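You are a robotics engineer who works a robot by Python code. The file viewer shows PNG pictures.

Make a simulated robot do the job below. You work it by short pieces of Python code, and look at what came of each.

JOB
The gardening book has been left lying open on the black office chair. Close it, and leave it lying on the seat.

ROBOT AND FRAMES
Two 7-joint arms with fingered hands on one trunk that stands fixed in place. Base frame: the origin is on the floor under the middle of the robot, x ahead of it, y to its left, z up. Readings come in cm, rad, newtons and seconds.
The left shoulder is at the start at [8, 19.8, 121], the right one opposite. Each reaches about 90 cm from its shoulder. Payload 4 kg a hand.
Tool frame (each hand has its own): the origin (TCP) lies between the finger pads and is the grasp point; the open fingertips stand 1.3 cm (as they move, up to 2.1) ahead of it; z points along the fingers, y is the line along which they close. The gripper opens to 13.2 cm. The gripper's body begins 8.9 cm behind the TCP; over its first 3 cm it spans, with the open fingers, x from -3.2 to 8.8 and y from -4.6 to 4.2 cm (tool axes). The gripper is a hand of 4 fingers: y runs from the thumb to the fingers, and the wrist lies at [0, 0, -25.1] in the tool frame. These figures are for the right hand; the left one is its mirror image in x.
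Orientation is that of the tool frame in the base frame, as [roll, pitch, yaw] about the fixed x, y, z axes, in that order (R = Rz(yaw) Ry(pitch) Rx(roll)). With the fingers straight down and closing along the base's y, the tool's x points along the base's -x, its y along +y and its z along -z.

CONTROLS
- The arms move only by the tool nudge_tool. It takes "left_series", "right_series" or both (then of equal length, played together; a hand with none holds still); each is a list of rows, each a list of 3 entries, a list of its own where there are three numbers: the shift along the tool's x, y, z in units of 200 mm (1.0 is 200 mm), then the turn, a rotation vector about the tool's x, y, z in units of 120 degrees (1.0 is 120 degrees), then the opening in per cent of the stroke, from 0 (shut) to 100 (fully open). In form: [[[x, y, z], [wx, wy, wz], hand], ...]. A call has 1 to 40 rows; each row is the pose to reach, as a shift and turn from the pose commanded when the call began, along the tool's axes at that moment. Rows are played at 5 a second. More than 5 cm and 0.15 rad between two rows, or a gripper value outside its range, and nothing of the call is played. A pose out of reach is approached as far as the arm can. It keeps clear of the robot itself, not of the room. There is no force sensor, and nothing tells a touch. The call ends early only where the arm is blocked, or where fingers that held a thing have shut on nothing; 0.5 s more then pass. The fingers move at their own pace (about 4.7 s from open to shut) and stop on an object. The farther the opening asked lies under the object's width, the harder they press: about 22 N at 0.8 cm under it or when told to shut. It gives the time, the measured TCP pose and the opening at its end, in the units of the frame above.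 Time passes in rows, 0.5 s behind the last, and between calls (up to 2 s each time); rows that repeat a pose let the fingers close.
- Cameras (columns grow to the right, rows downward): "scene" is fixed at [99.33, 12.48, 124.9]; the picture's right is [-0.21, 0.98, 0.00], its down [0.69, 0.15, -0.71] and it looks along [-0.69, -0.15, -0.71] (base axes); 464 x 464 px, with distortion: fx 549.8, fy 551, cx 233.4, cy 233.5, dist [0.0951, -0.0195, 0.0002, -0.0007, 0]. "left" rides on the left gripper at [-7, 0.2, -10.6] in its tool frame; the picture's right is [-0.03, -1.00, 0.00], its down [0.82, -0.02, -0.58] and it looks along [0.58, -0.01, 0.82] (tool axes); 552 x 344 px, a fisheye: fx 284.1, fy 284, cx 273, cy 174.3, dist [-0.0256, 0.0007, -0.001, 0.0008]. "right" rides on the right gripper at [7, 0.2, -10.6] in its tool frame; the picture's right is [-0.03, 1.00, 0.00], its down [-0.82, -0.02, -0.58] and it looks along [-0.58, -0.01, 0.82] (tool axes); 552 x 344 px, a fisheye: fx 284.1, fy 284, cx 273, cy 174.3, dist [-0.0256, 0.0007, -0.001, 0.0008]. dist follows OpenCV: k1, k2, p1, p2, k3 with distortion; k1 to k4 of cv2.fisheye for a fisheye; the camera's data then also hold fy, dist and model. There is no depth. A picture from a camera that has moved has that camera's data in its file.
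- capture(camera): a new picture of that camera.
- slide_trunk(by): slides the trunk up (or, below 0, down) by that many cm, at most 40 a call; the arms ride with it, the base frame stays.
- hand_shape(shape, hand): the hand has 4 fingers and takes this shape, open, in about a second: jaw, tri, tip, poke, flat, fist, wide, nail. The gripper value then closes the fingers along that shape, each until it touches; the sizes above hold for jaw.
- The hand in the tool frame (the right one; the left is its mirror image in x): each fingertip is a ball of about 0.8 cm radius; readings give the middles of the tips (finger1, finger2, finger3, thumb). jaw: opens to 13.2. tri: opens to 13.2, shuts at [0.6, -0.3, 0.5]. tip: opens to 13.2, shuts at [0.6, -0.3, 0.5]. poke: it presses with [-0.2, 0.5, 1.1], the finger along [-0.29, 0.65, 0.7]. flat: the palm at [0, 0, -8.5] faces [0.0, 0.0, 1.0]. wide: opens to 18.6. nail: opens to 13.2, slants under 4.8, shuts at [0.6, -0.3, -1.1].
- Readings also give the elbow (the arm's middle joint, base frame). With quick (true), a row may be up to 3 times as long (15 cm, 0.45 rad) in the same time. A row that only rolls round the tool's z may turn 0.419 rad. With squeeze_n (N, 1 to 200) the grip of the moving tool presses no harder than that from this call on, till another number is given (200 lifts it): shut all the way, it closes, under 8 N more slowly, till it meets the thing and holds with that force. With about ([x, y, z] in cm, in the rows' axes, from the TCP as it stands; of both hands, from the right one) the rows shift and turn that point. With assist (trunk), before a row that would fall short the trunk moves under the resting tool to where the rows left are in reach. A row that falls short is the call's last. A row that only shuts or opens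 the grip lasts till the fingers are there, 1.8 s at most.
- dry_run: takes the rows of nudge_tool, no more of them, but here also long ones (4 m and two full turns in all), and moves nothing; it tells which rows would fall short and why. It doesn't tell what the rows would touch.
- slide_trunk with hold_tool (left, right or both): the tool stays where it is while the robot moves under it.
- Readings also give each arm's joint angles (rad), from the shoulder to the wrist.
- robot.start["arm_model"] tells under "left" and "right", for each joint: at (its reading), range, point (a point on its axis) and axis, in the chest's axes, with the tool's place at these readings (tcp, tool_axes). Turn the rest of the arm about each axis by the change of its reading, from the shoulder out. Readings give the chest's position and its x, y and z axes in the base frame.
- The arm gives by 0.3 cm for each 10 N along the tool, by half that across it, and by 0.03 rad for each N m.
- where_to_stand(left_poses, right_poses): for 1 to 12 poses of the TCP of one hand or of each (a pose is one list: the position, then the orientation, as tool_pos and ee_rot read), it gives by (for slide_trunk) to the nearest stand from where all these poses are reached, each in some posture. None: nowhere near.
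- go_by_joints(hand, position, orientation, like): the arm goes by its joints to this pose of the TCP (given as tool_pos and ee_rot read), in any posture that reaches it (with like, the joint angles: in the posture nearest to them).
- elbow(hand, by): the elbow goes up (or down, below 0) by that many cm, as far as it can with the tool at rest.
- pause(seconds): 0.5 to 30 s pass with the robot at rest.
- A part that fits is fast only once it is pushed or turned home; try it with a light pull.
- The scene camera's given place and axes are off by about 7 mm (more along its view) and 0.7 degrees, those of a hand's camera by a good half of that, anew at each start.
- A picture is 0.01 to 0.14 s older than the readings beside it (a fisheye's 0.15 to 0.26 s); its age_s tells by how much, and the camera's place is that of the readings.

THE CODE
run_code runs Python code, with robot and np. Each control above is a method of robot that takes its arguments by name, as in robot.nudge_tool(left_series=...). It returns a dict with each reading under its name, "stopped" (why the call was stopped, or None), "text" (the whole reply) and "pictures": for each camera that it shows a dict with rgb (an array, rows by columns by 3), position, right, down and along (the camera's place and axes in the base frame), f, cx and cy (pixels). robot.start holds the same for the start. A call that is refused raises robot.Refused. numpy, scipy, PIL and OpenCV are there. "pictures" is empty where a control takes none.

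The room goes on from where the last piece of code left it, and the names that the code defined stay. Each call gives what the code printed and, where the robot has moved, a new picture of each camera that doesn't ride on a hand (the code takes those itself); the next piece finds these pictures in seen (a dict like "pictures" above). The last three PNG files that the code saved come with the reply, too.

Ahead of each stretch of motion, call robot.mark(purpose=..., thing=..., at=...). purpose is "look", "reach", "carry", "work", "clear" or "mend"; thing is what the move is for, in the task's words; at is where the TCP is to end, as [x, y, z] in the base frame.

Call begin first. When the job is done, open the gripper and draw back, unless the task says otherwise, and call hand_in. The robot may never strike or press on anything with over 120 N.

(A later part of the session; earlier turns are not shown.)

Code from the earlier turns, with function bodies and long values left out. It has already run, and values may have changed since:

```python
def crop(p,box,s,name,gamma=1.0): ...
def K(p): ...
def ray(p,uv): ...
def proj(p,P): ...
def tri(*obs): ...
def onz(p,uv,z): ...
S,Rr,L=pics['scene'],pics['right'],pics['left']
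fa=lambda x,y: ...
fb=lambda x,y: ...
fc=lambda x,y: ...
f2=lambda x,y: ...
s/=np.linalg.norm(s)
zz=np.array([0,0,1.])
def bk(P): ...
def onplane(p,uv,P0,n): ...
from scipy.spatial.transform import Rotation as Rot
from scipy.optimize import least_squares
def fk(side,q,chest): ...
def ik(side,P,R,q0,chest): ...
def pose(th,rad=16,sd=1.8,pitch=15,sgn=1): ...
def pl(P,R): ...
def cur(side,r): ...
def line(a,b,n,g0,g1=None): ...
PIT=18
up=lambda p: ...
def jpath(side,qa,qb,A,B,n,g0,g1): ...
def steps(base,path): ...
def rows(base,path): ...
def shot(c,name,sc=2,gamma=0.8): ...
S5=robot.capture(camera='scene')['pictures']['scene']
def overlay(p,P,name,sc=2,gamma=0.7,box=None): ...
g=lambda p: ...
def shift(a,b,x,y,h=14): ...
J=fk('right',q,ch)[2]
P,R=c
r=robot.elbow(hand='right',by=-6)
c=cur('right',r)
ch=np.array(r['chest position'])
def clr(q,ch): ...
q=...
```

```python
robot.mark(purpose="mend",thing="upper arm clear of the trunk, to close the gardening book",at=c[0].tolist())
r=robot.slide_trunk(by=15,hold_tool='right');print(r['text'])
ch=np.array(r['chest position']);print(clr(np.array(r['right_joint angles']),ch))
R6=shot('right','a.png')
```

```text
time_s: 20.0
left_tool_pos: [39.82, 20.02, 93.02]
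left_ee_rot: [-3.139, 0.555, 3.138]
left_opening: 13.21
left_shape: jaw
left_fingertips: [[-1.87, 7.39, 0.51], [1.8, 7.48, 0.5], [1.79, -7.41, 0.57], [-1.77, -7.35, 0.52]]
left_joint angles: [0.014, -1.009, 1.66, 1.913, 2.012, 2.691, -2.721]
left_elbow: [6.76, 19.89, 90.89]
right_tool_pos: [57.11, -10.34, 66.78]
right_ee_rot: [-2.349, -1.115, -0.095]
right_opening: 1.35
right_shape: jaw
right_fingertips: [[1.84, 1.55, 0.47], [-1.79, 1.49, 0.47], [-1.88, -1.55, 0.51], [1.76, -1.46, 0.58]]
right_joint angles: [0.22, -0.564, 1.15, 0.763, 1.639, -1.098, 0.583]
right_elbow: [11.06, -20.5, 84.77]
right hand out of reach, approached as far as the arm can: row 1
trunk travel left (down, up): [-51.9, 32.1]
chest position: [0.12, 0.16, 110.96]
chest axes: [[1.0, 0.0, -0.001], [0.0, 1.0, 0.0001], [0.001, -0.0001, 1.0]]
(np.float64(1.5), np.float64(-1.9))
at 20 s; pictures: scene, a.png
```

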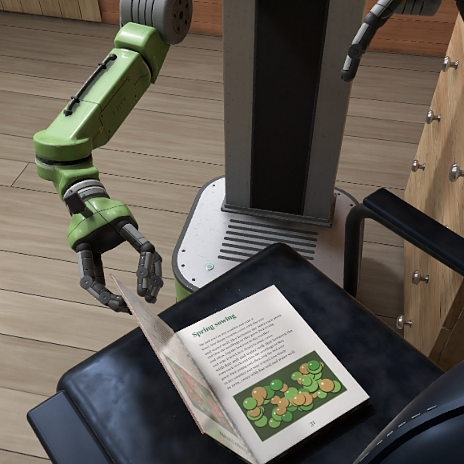

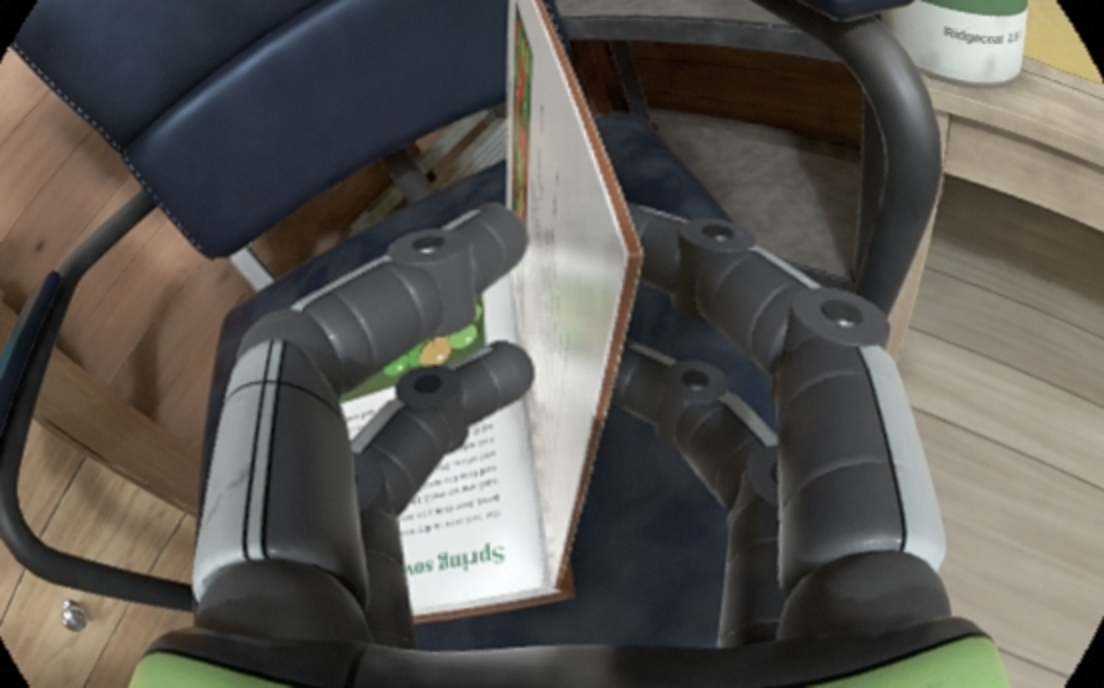

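```python
from scipy.interpolate import PchipInterpolator as PC
c=cur('right',r);print(bk(c[0]))
ks=[0,4,8,12,18,24,29]
fth=PC(ks,[70.3,74,82,95,118,141,156]);fp=PC(ks,[18,32,43,43,33,22,18]);fy=PC(ks,[0,-2,-6,-6,-2,0,0])
def pose2(t,p,y,sd=None):
    P,R=pose(t,sd=2.3+(p-18)/25*0.8 if sd is None else sd,pitch=p)
    return P,Rot.from_rotvec(zz*np.radians(y)).as_matrix()@R
arc=[(*pose2(float(fth(k)),float(fp(k)),float(fy(k))),10) for k in range(1,30)]
q=np.array(r['right_joint angles'])
for k,(P,R,_) in enumerate(arc):
    q,e=ik('right',P,R,q,ch);print(k+1,round(float(fth(k+1))),q,round(e,2),*clr(q,ch))
print(steps(c,arc));print(robot.dry_run(right_series=rows(c,arc))['text'])
```

```text
[ 5.25  2.41 66.78]
1 71 [ 0.21 -0.59  1.21  0.76  1.53 -1.1   0.68] 0.0 1.1 -1.7
2 72 [ 0.18 -0.62  1.27  0.77  1.42 -1.08  0.75] 0.0 0.6 -1.2
3 73 [ 0.15 -0.65  1.32  0.77  1.32 -1.07  0.83] 0.0 0.1 -0.8
4 74 [ 0.12 -0.68  1.37  0.77  1.22 -1.07  0.9 ] 0.0 -0.4 -0.3
5 75 [ 0.08 -0.7   1.42  0.78  1.11 -1.06  0.99] 0.0 -0.9 0.3
6 77 [ 0.04 -0.73  1.47  0.78  1.   -1.07  1.08] 0.0 -1.5 0.9
7 80 [ 0.   -0.75  1.5   0.78  0.91 -1.07  1.15] 0.0 -2.0 1.5
8 82 [-0.02 -0.77  1.52  0.79  0.87 -1.08  1.16] 0.0 -2.4 1.9
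9 85 [-0.04 -0.79  1.52  0.82  0.85 -1.07  1.13] 0.0 -2.8 2.2
10 88 [-0.06 -0.82  1.52  0.85  0.83 -1.06  1.1 ] 0.0 -3.3 2.5
11 91 [-0.09 -0.85  1.52  0.88  0.81 -1.05  1.06] 0.0 -3.8 2.8
12 95 [-0.11 -0.87  1.52  0.91  0.79 -1.03  1.02] 0.0 -4.3 3.2
13 99 [-0.13 -0.9   1.51  0.94  0.78 -1.01  0.97] 0.0 -4.7 3.5
14 102 [-0.15 -0.92  1.48  0.98  0.79 -0.97  0.87] 0.0 -5.1 3.7
15 106 [-0.16 -0.94  1.44  1.02  0.82 -0.93  0.76] 0.0 -5.4 3.9
16 110 [-0.17 -0.95  1.39  1.06  0.86 -0.89  0.63] 0.0 -5.5 4.0
17 114 [-0.18 -0.95  1.33  1.1   0.91 -0.84  0.49] 0.0 -5.6 4.1
18 118 [-0.19 -0.95  1.28  1.13  0.95 -0.79  0.36] 0.0 -5.7 4.3
19 122 [-0.21 -0.94  1.21  1.16  0.99 -0.75  0.23] 0.0 -5.8 4.5
20 126 [-0.23 -0.92  1.14  1.19  1.05 -0.7   0.08] 0.0 -5.7 4.7
21 130 [-0.24 -0.89  1.06  1.23  1.12 -0.65 -0.08] 0.0 -5.6 4.9
22 134 [-0.26 -0.85  0.97  1.25  1.19 -0.61 -0.24] 0.0 -5.4 5.2
23 137 [-0.28 -0.81  0.88  1.28  1.27 -0.57 -0.39] 0.0 -5.1 5.4
24 141 [-0.3  -0.78  0.79  1.3   1.34 -0.54 -0.53] 0.0 -4.9 5.6
25 144 [-0.32 -0.74  0.71  1.32  1.41 -0.5  -0.67] 0.0 -4.6 5.9
26 147 [-0.33 -0.7   0.63  1.34  1.48 -0.47 -0.8 ] 0.0 -4.3 6.1
27 150 [-0.35 -0.65  0.55  1.36  1.55 -0.45 -0.94] 0.0 -3.9 6.3
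28 153 [-0.37 -0.61  0.48  1.38  1.63 -0.43 -1.07] 0.0 -3.6 6.5
29 156 [-0.38 -0.57  0.41  1.39  1.69 -0.42 -1.19] 0.0 -3.2 6.7
(np.float64(1.1131625551988766), 0.08792052398467513, 1.925984943409135)
every row is in reach
right fingertips at the last pose, as now bent (base frame): [[43.4, 5.4, 60.1], [45.3, 2.7, 58.7], [43.9, 3.0, 56.1], [42.0, 5.7, 57.4]]
at 20 s; pictures: scene
```

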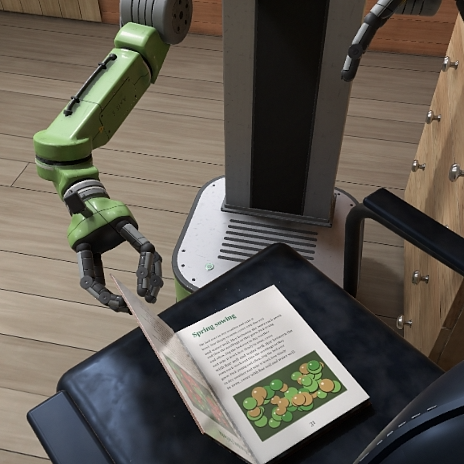

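```python
r=robot.elbow(hand='right',by=-7);print(r['text'])
ch=np.array(r['chest position']);print(clr(np.array(r['right_joint angles']),ch))
```

```text
time_s: 21.5
left_tool_pos: [39.84, 20.01, 93.02]
left_ee_rot: [-3.139, 0.552, 3.138]
left_opening: 13.21
left_shape: jaw
left_fingertips: [[-1.87, 7.39, 0.51], [1.8, 7.48, 0.5], [1.79, -7.41, 0.57], [-1.77, -7.35, 0.52]]
left_joint angles: [0.014, -1.021, 1.681, 1.904, 2.016, 2.686, -2.716]
left_elbow: [6.88, 19.76, 90.55]
right_tool_pos: [57.14, -10.35, 66.8]
right_ee_rot: [-2.348, -1.116, -0.097]
right_opening: 1.35
right_shape: jaw
right_fingertips: [[1.84, 1.55, 0.47], [-1.79, 1.49, 0.47], [-1.88, -1.55, 0.51], [1.76, -1.46, 0.58]]
right_joint angles: [0.22, -0.227, 0.347, 1.452, 1.52, -1.178, 0.866]
right_elbow: [9.83, -19.88, 78.16]
trunk travel left (down, up): [-51.9, 32.1]
chest position: [0.16, 0.01, 110.78]
chest axes: [[1.0, 0.0, -0.0012], [0.0, 1.0, 0.0002], [0.0012, -0.0002, 1.0]]
(np.float64(6.8), np.float64(-1.8))
at 21 s; pictures: scene
```

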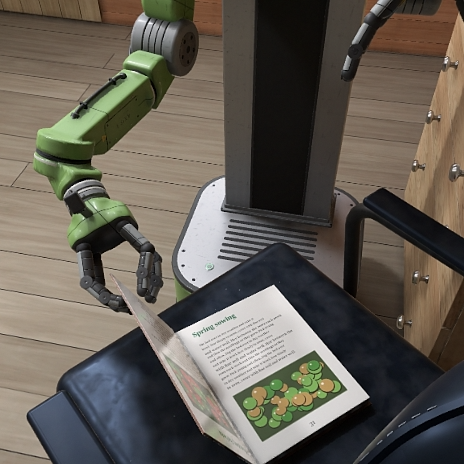

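```python
c=cur('right',r)
ks=[0,4,8,12,17,22]
fth=PC(ks,[70.3,80,96,114,137,156]);fp=PC(ks,[18,25,30,29,22,18])
arc=[(*pose2(float(fth(k)),float(fp(k)),0),10) for k in range(1,23)]
q=np.array(r['right_joint angles'])
for k,(P,R,_) in enumerate(arc):
    q,e=ik('right',P,R,q,ch);print(k+1,round(float(fth(k+1))),q,round(e,2),*clr(q,ch),fk('right',q,ch)[2][3])
endp=[(*pose(t,sd=sd,pitch=PIT),10) for t,sd in [(160,2.3),(163,2.2),(165.5,1.9),(167,1.4),(168,0.8),(168.5,0),(168.5,-1),(168,-2.5),(166,-4.5)]]
for P,R,_ in endp:
    q,e=ik('right',P,R,q,ch);print(q,round(e,2),*clr(q,ch),fk('right',q,ch)[2][3])
print(steps(c,arc));print(robot.dry_run(right_series=rows(c,arc+endp))['text'])
```

```text
1 72 [ 0.21 -0.24  0.37  1.48  1.47 -1.2   0.9 ] 0.0 6.5 -1.5 [  9.7  -20.08  78.28]
2 74 [ 0.19 -0.26  0.39  1.51  1.41 -1.2   0.92] 0.0 6.1 -1.2 [  9.34 -19.98  78.35]
3 77 [ 0.16 -0.28  0.4   1.54  1.36 -1.21  0.94] 0.0 5.7 -0.9 [  8.94 -19.89  78.42]
4 80 [ 0.14 -0.3   0.41  1.57  1.31 -1.21  0.94] 0.0 5.2 -0.5 [  8.5  -19.8   78.48]
5 83 [ 0.11 -0.33  0.43  1.6   1.26 -1.22  0.94] 0.0 4.8 -0.0 [  8.01 -19.74  78.54]
6 87 [ 0.08 -0.35  0.44  1.63  1.2  -1.22  0.93] 0.0 4.2 0.5 [  7.43 -19.69  78.61]
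7 92 [ 0.04 -0.37  0.44  1.67  1.15 -1.21  0.9 ] 0.0 3.7 1.0 [  6.78 -19.69  78.65]
8 96 [ 0.01 -0.39  0.44  1.69  1.12 -1.19  0.85] 0.0 3.1 1.5 [  6.02 -19.72  78.67]
9 100 [-0.02 -0.41  0.43  1.72  1.09 -1.16  0.78] 0.0 2.6 2.0 [  5.17 -19.8   78.67]
10 105 [-0.05 -0.43  0.41  1.74  1.07 -1.12  0.71] 0.0 2.1 2.5 [  4.31 -19.94  78.68]
11 109 [-0.08 -0.45  0.39  1.76  1.05 -1.07  0.62] 0.0 1.6 2.9 [  3.46 -20.14  78.7 ]
12 114 [-0.12 -0.46  0.37  1.77  1.02 -1.02  0.54] 0.0 1.1 3.4 [  2.68 -20.39  78.72]
13 119 [-0.15 -0.47  0.34  1.78  1.01 -0.96  0.43] 0.0 0.6 3.9 [  1.89 -20.7   78.74]
14 123 [-0.18 -0.48  0.31  1.79  1.02 -0.88  0.3 ] 0.0 0.2 4.3 [  1.09 -21.05  78.74]
15 128 [-0.21 -0.48  0.27  1.78  1.05 -0.79  0.14] 0.0 -0.1 4.7 [  0.39 -21.42  78.74]
16 133 [-0.24 -0.48  0.22  1.77  1.09 -0.71 -0.02] 0.0 -0.3 5.1 [ -0.12 -21.79  78.71]
17 137 [-0.27 -0.47  0.18  1.76  1.14 -0.64 -0.18] 0.0 -0.4 5.5 [ -0.43 -22.13  78.66]
18 141 [-0.3  -0.45  0.14  1.75  1.19 -0.58 -0.34] 0.0 -0.5 5.8 [ -0.58 -22.43  78.59]
19 145 [-0.33 -0.43  0.09  1.73  1.26 -0.53 -0.5 ] 0.0 -0.5 6.2 [ -0.61 -22.69  78.5 ]
20 149 [-0.35 -0.41  0.05  1.71  1.34 -0.48 -0.67] 0.0 -0.4 6.4 [ -0.55 -22.89  78.4 ]
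21 153 [-0.37 -0.38  0.01  1.69  1.44 -0.44 -0.85] 0.0 -0.3 6.7 [ -0.41 -23.04  78.28]
22 156 [-0.39 -0.36 -0.03  1.67  1.55 -0.41 -1.03] 0.0 -0.1 6.9 [ -0.2  -23.14  78.17]
[-0.41 -0.33 -0.06  1.65  1.63 -0.39 -1.2 ] 0.0 0.1 7.1 [  0.12 -23.2   78.05]
[-0.42 -0.32 -0.09  1.63  1.71 -0.38 -1.33] 0.0 0.2 7.3 [  0.31 -23.22  77.98]
[-0.42 -0.31 -0.11  1.61  1.78 -0.37 -1.45] 0.0 0.3 7.3 [  0.31 -23.26  77.96]
[-0.42 -0.31 -0.12  1.61  1.83 -0.38 -1.53] 0.0 0.3 7.3 [  0.07 -23.33  78.02]
[-0.41 -0.32 -0.13  1.61  1.87 -0.39 -1.58] 0.0 0.3 7.2 [ -0.31 -23.42  78.11]
[-0.4  -0.33 -0.13  1.62  1.89 -0.41 -1.61] 0.0 0.3 7.0 [ -0.9  -23.52  78.28]
[-0.37 -0.35 -0.14  1.64  1.9  -0.44 -1.62] 0.0 0.2 6.7 [ -1.72 -23.6   78.52]
[-0.33 -0.39 -0.14  1.67  1.9  -0.48 -1.6 ] 0.0 0.1 6.3 [ -3.   -23.59  78.94]
[-0.26 -0.44 -0.14  1.71  1.87 -0.56 -1.53] 0.0 0.1 5.3 [ -4.86 -23.18  79.6 ]
(np.float64(1.3229701753613425), 0.08768865326258495, 1.5780566735273192)
every row is in reach
right fingertips at the last pose, as now bent (base frame): [[37.5, 1.5, 57.2], [39.7, -1.2, 56.4], [38.5, -1.3, 53.6], [36.4, 1.5, 54.4]]
at 21 s; pictures: scene
```

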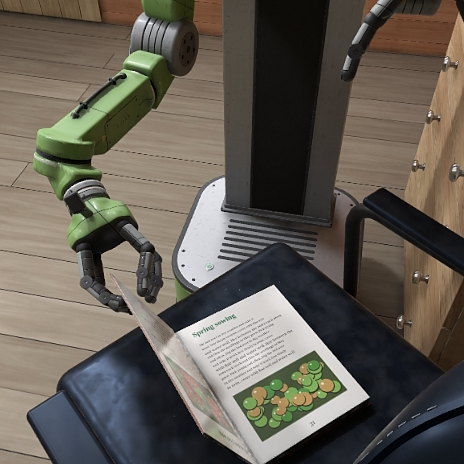

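```python
robot.mark(purpose="work",thing="close the gardening book",at=arc[-1][0].tolist())
r=robot.nudge_tool(right_series=rows(c,arc));print(r['text'],arc[-1][0])
ch=np.array(r['chest position']);print(clr(np.array(r['right_joint angles']),ch))
R7=shot('right','a.png');L7=shot('left','b.png');S7=shot('scene','c.png')
```

```text
time_s: 26.8
left_tool_pos: [39.78, 20.04, 93.04]
left_ee_rot: [-3.138, 0.556, 3.139]
left_opening: 13.21
left_shape: jaw
left_fingertips: [[-1.87, 7.39, 0.51], [1.8, 7.48, 0.5], [1.79, -7.41, 0.57], [-1.77, -7.35, 0.52]]
left_joint angles: [0.014, -1.021, 1.679, 1.906, 2.016, 2.684, -2.716]
left_elbow: [6.88, 19.76, 90.55]
right_tool_pos: [43.16, 3.96, 58.11]
right_ee_rot: [1.917, -0.4, 2.194]
right_opening: 1.4
right_shape: jaw
right_fingertips: [[1.71, 1.4, 0.5], [-1.79, 1.49, 0.47], [-1.88, -1.55, 0.51], [1.9, -1.49, 0.45]]
right_joint angles: [-0.377, -0.365, -0.021, 1.67, 1.539, -0.426, -1.019]
right_elbow: [-0.41, -23.21, 77.9]
right joints allow a turn about the tool's z of: [4.887, -1.92]
trunk travel left (down, up): [-51.9, 32.1]
chest position: [0.11, -0.06, 110.64]
chest axes: [[1.0, 0.0, -0.0005], [0.0, 1.0, -0.0002], [0.0005, 0.0002, 1.0]] [43.25  4.04 58.31]
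(np.float64(-0.1), np.float64(6.8))
at 27 s; pictures: scene, a.png, b.png, c.png
```

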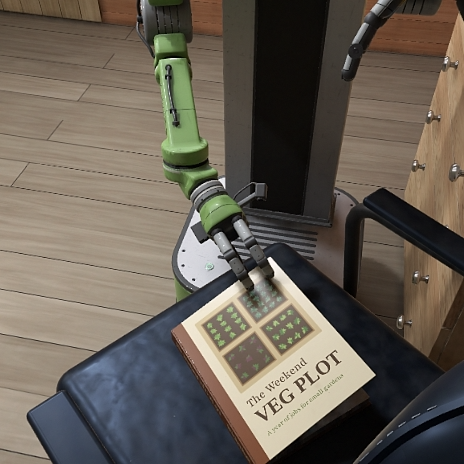

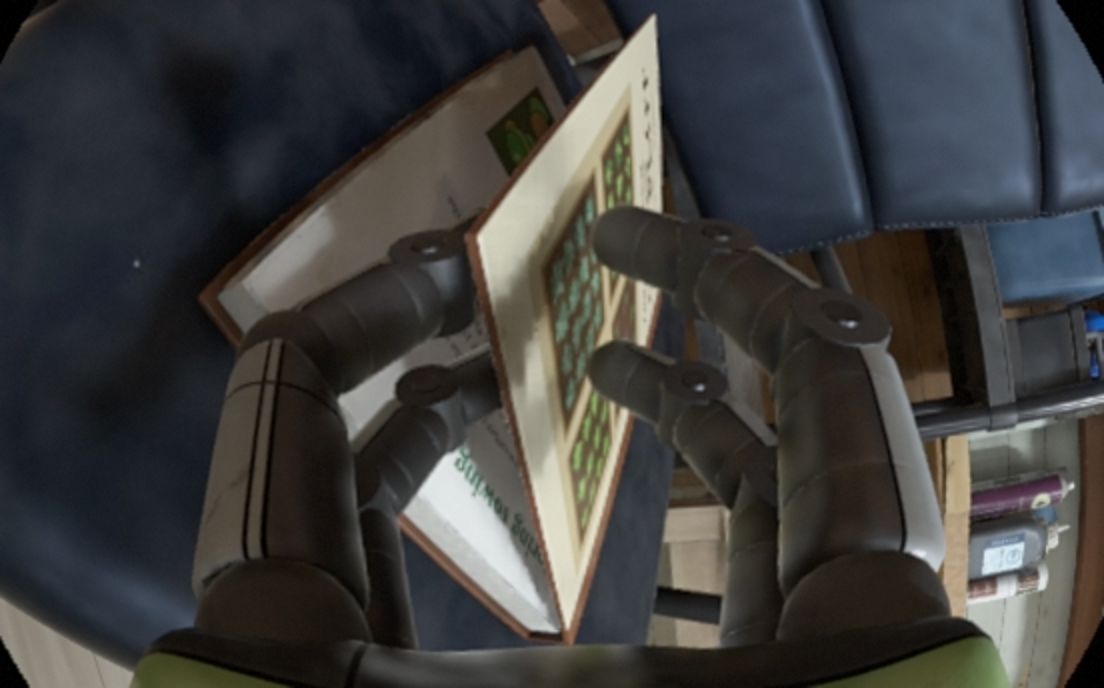

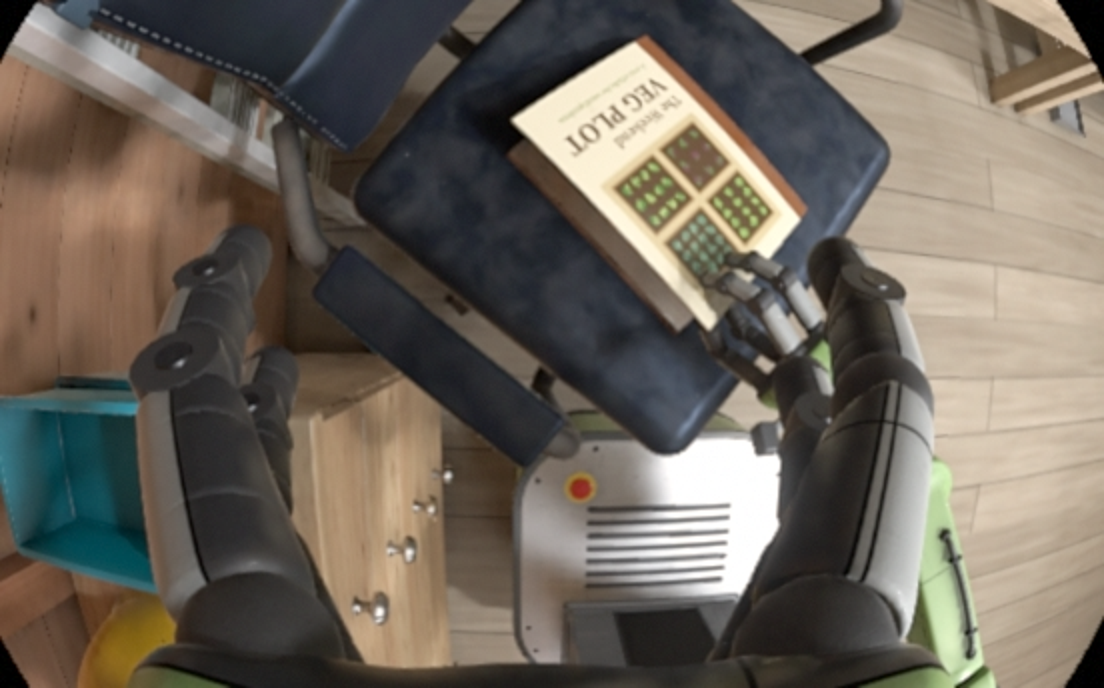

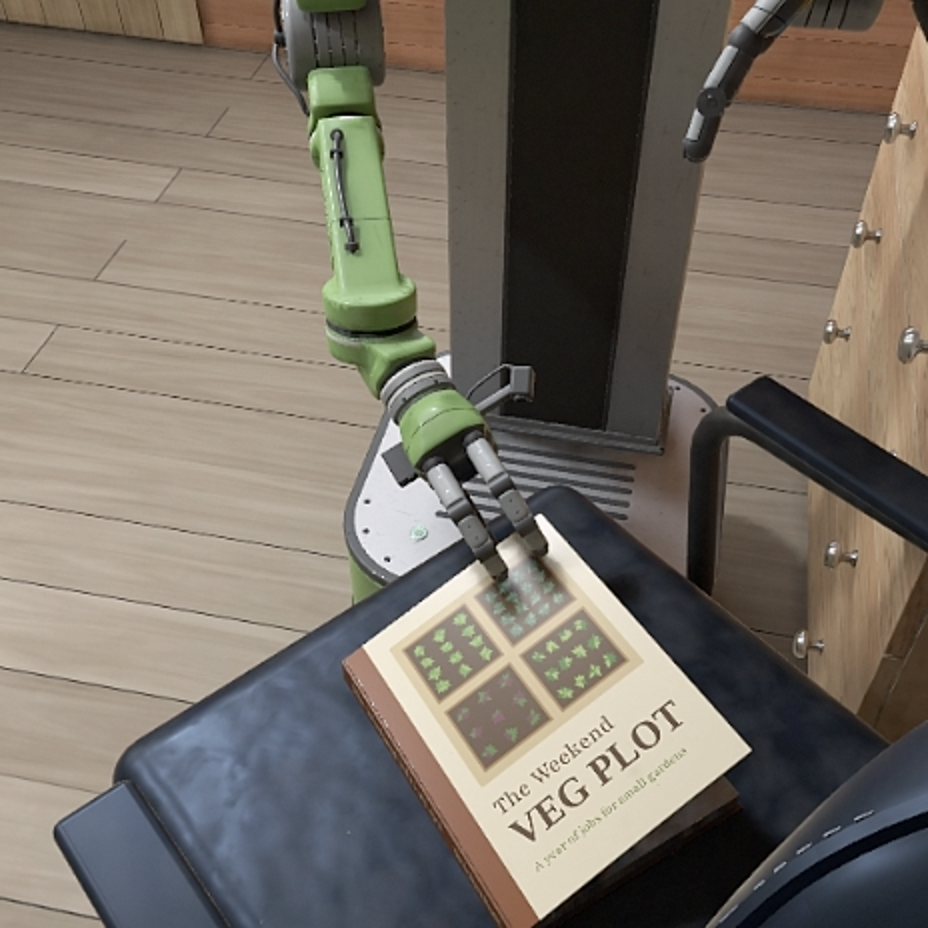

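```python
c=cur('right',r)
endp=[(*pose(t,sd=sd,pitch=PIT),10) for t,sd in [(159.5,2.3),(162.5,2.1),(165,1.8),(166.8,1.3),(168,0.8),(168.8,0.3),(169.3,-0.3),(169.5,-1.0),(169.3,-2.2)]]
robot.mark(purpose="work",thing="close the gardening book",at=endp[-1][0].tolist())
r=robot.nudge_tool(right_series=rows(c,endp));print(r['stopped'],r['right_tool_pos'],r['chest axes'])
R8=shot('right','a.png')
if not r['stopped']:
    c=cur('right',r)
    out=[(c[0]-s*3*(1-(1-t)**2)+zz*13*t,c[1],10+90*max(0,(t-0.15)/0.85)) for t in np.linspace(0,1,15)[1:]]
    q=np.array(r['right_joint angles']);cl=[]
    for P,R,_ in out:
        q,e=ik('right',P,R,q,ch);cl.append(max(clr(q,ch)))
    d=robot.dry_run(right_series=rows(c,out))['text'];print(d,min(cl),q)
    if d.startswith('every') and min(cl)>3:
        robot.mark(purpose="clear",thing="gardening book",at=out[-1][0].tolist())
        r=robot.nudge_tool(right_series=rows(c,out));print(r['text'])
L9=shot('left','b.png');S9=shot('scene','c.png')
```

```text
None [39.32, 1.67, 54.84] [[1.0, 0.0, -0.0004], [0.0, 1.0, -0.0001], [0.0004, 0.0001, 1.0]]
every row is in reach
right fingertips at the last pose, as now bent (base frame): [[36.8, 1.3, 69.3], [39.1, -1.4, 68.8], [38.1, -1.6, 66.0], [35.8, 1.1, 66.6]] 5.2 [-0.24 -0.7   0.07  2.1   1.3  -0.63 -0.9 ]
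time_s: 32.5
left_tool_pos: [39.84, 19.93, 93.1]
left_ee_rot: [-3.138, 0.556, 3.137]
left_opening: 13.21
left_shape: jaw
left_fingertips: [[-1.87, 7.39, 0.51], [1.8, 7.48, 0.5], [1.79, -7.41, 0.57], [-1.77, -7.35, 0.52]]
left_joint angles: [0.014, -1.021, 1.679, 1.906, 2.018, 2.684, -2.716]
left_elbow: [6.88, 19.76, 90.55]
right_tool_pos: [37.05, -0.39, 67.96]
right_ee_rot: [1.885, -0.175, 2.274]
right_opening: 12.38
right_shape: jaw
right_fingertips: [[1.87, 7.3, 0.44], [-1.84, 7.25, 0.66], [-1.77, -7.26, 0.48], [1.78, -7.22, 0.59]]
right_joint angles: [-0.237, -0.703, 0.068, 2.101, 1.307, -0.639, -0.904]
right_elbow: [-9.6, -23.99, 82.17]
right joints allow a turn about the tool's z of: [4.189, -2.094]
trunk travel left (down, up): [-51.9, 32.1]
chest position: [0.07, -0.08, 110.64]
chest axes: [[1.0, 0.0, -0.0002], [0.0, 1.0, 0.0], [0.0002, 0.0, 1.0]]
at 33 s; pictures: scene, a.png, b.png, c.png
```

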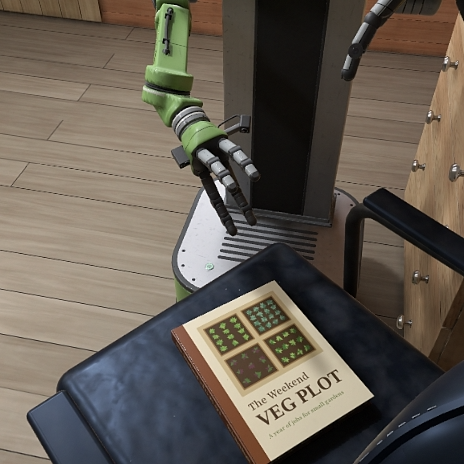

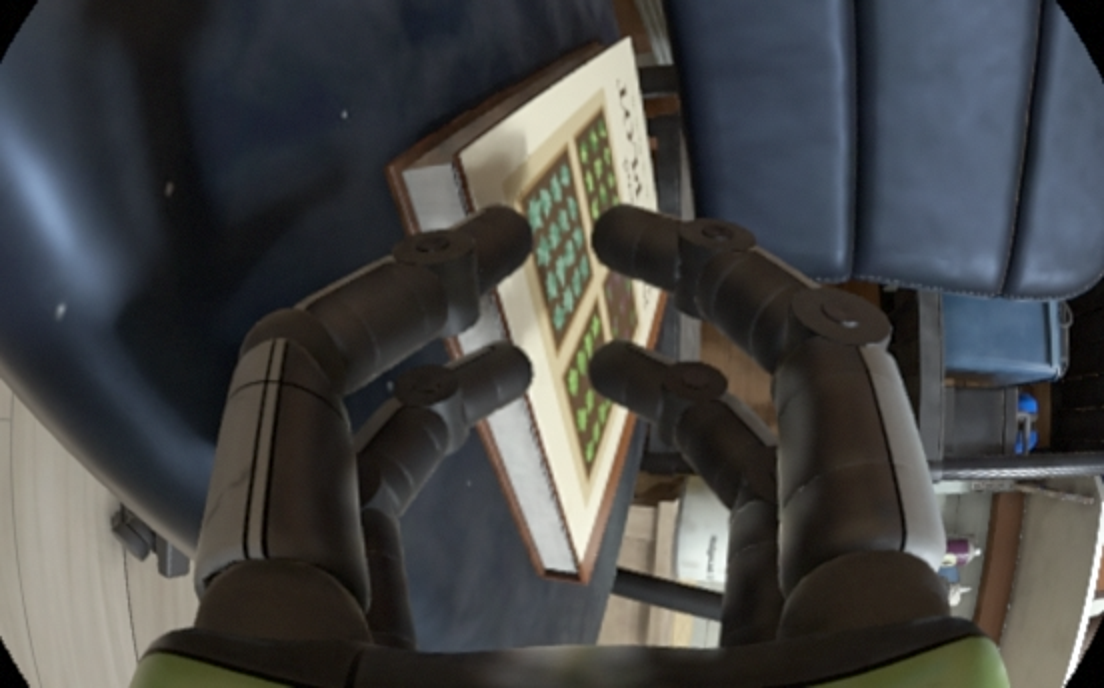

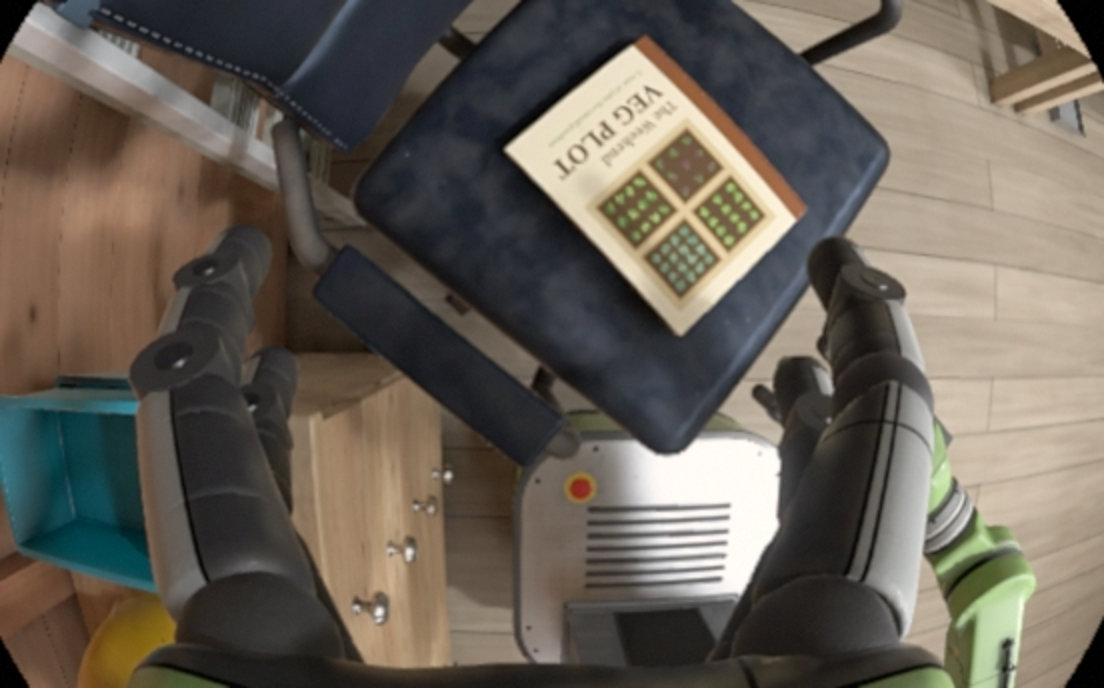

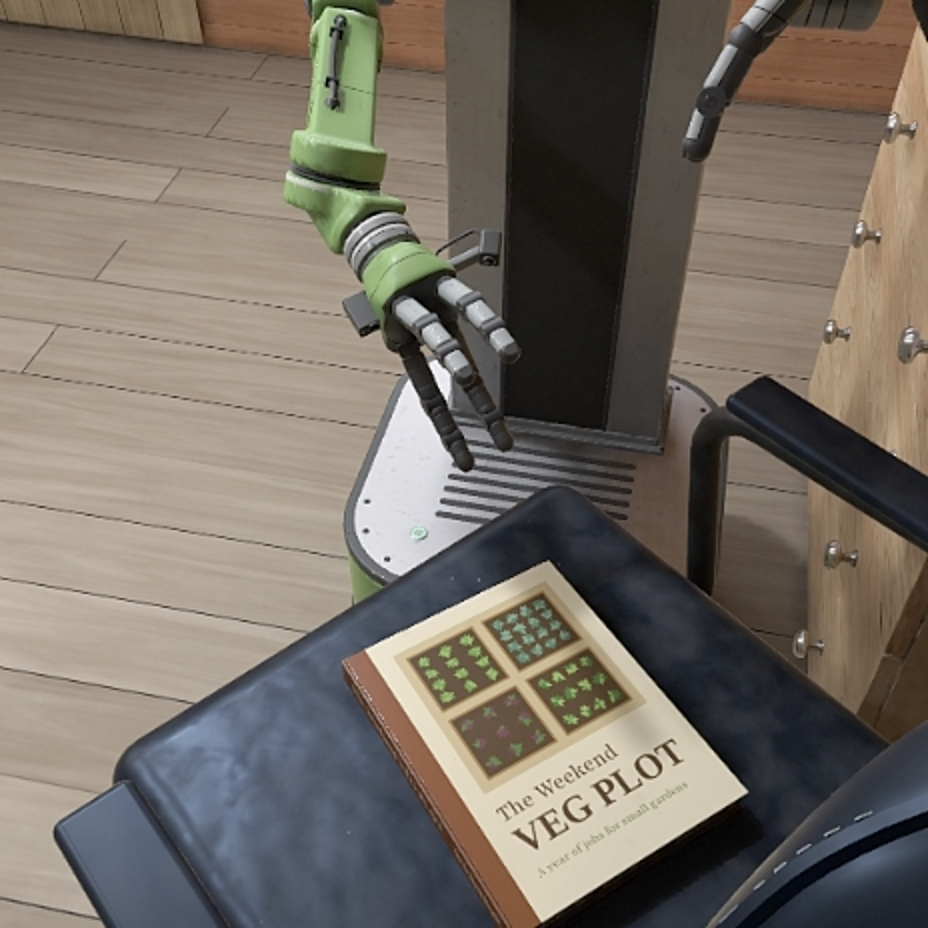

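Request:
hand_in()

```text
Handed in.
```

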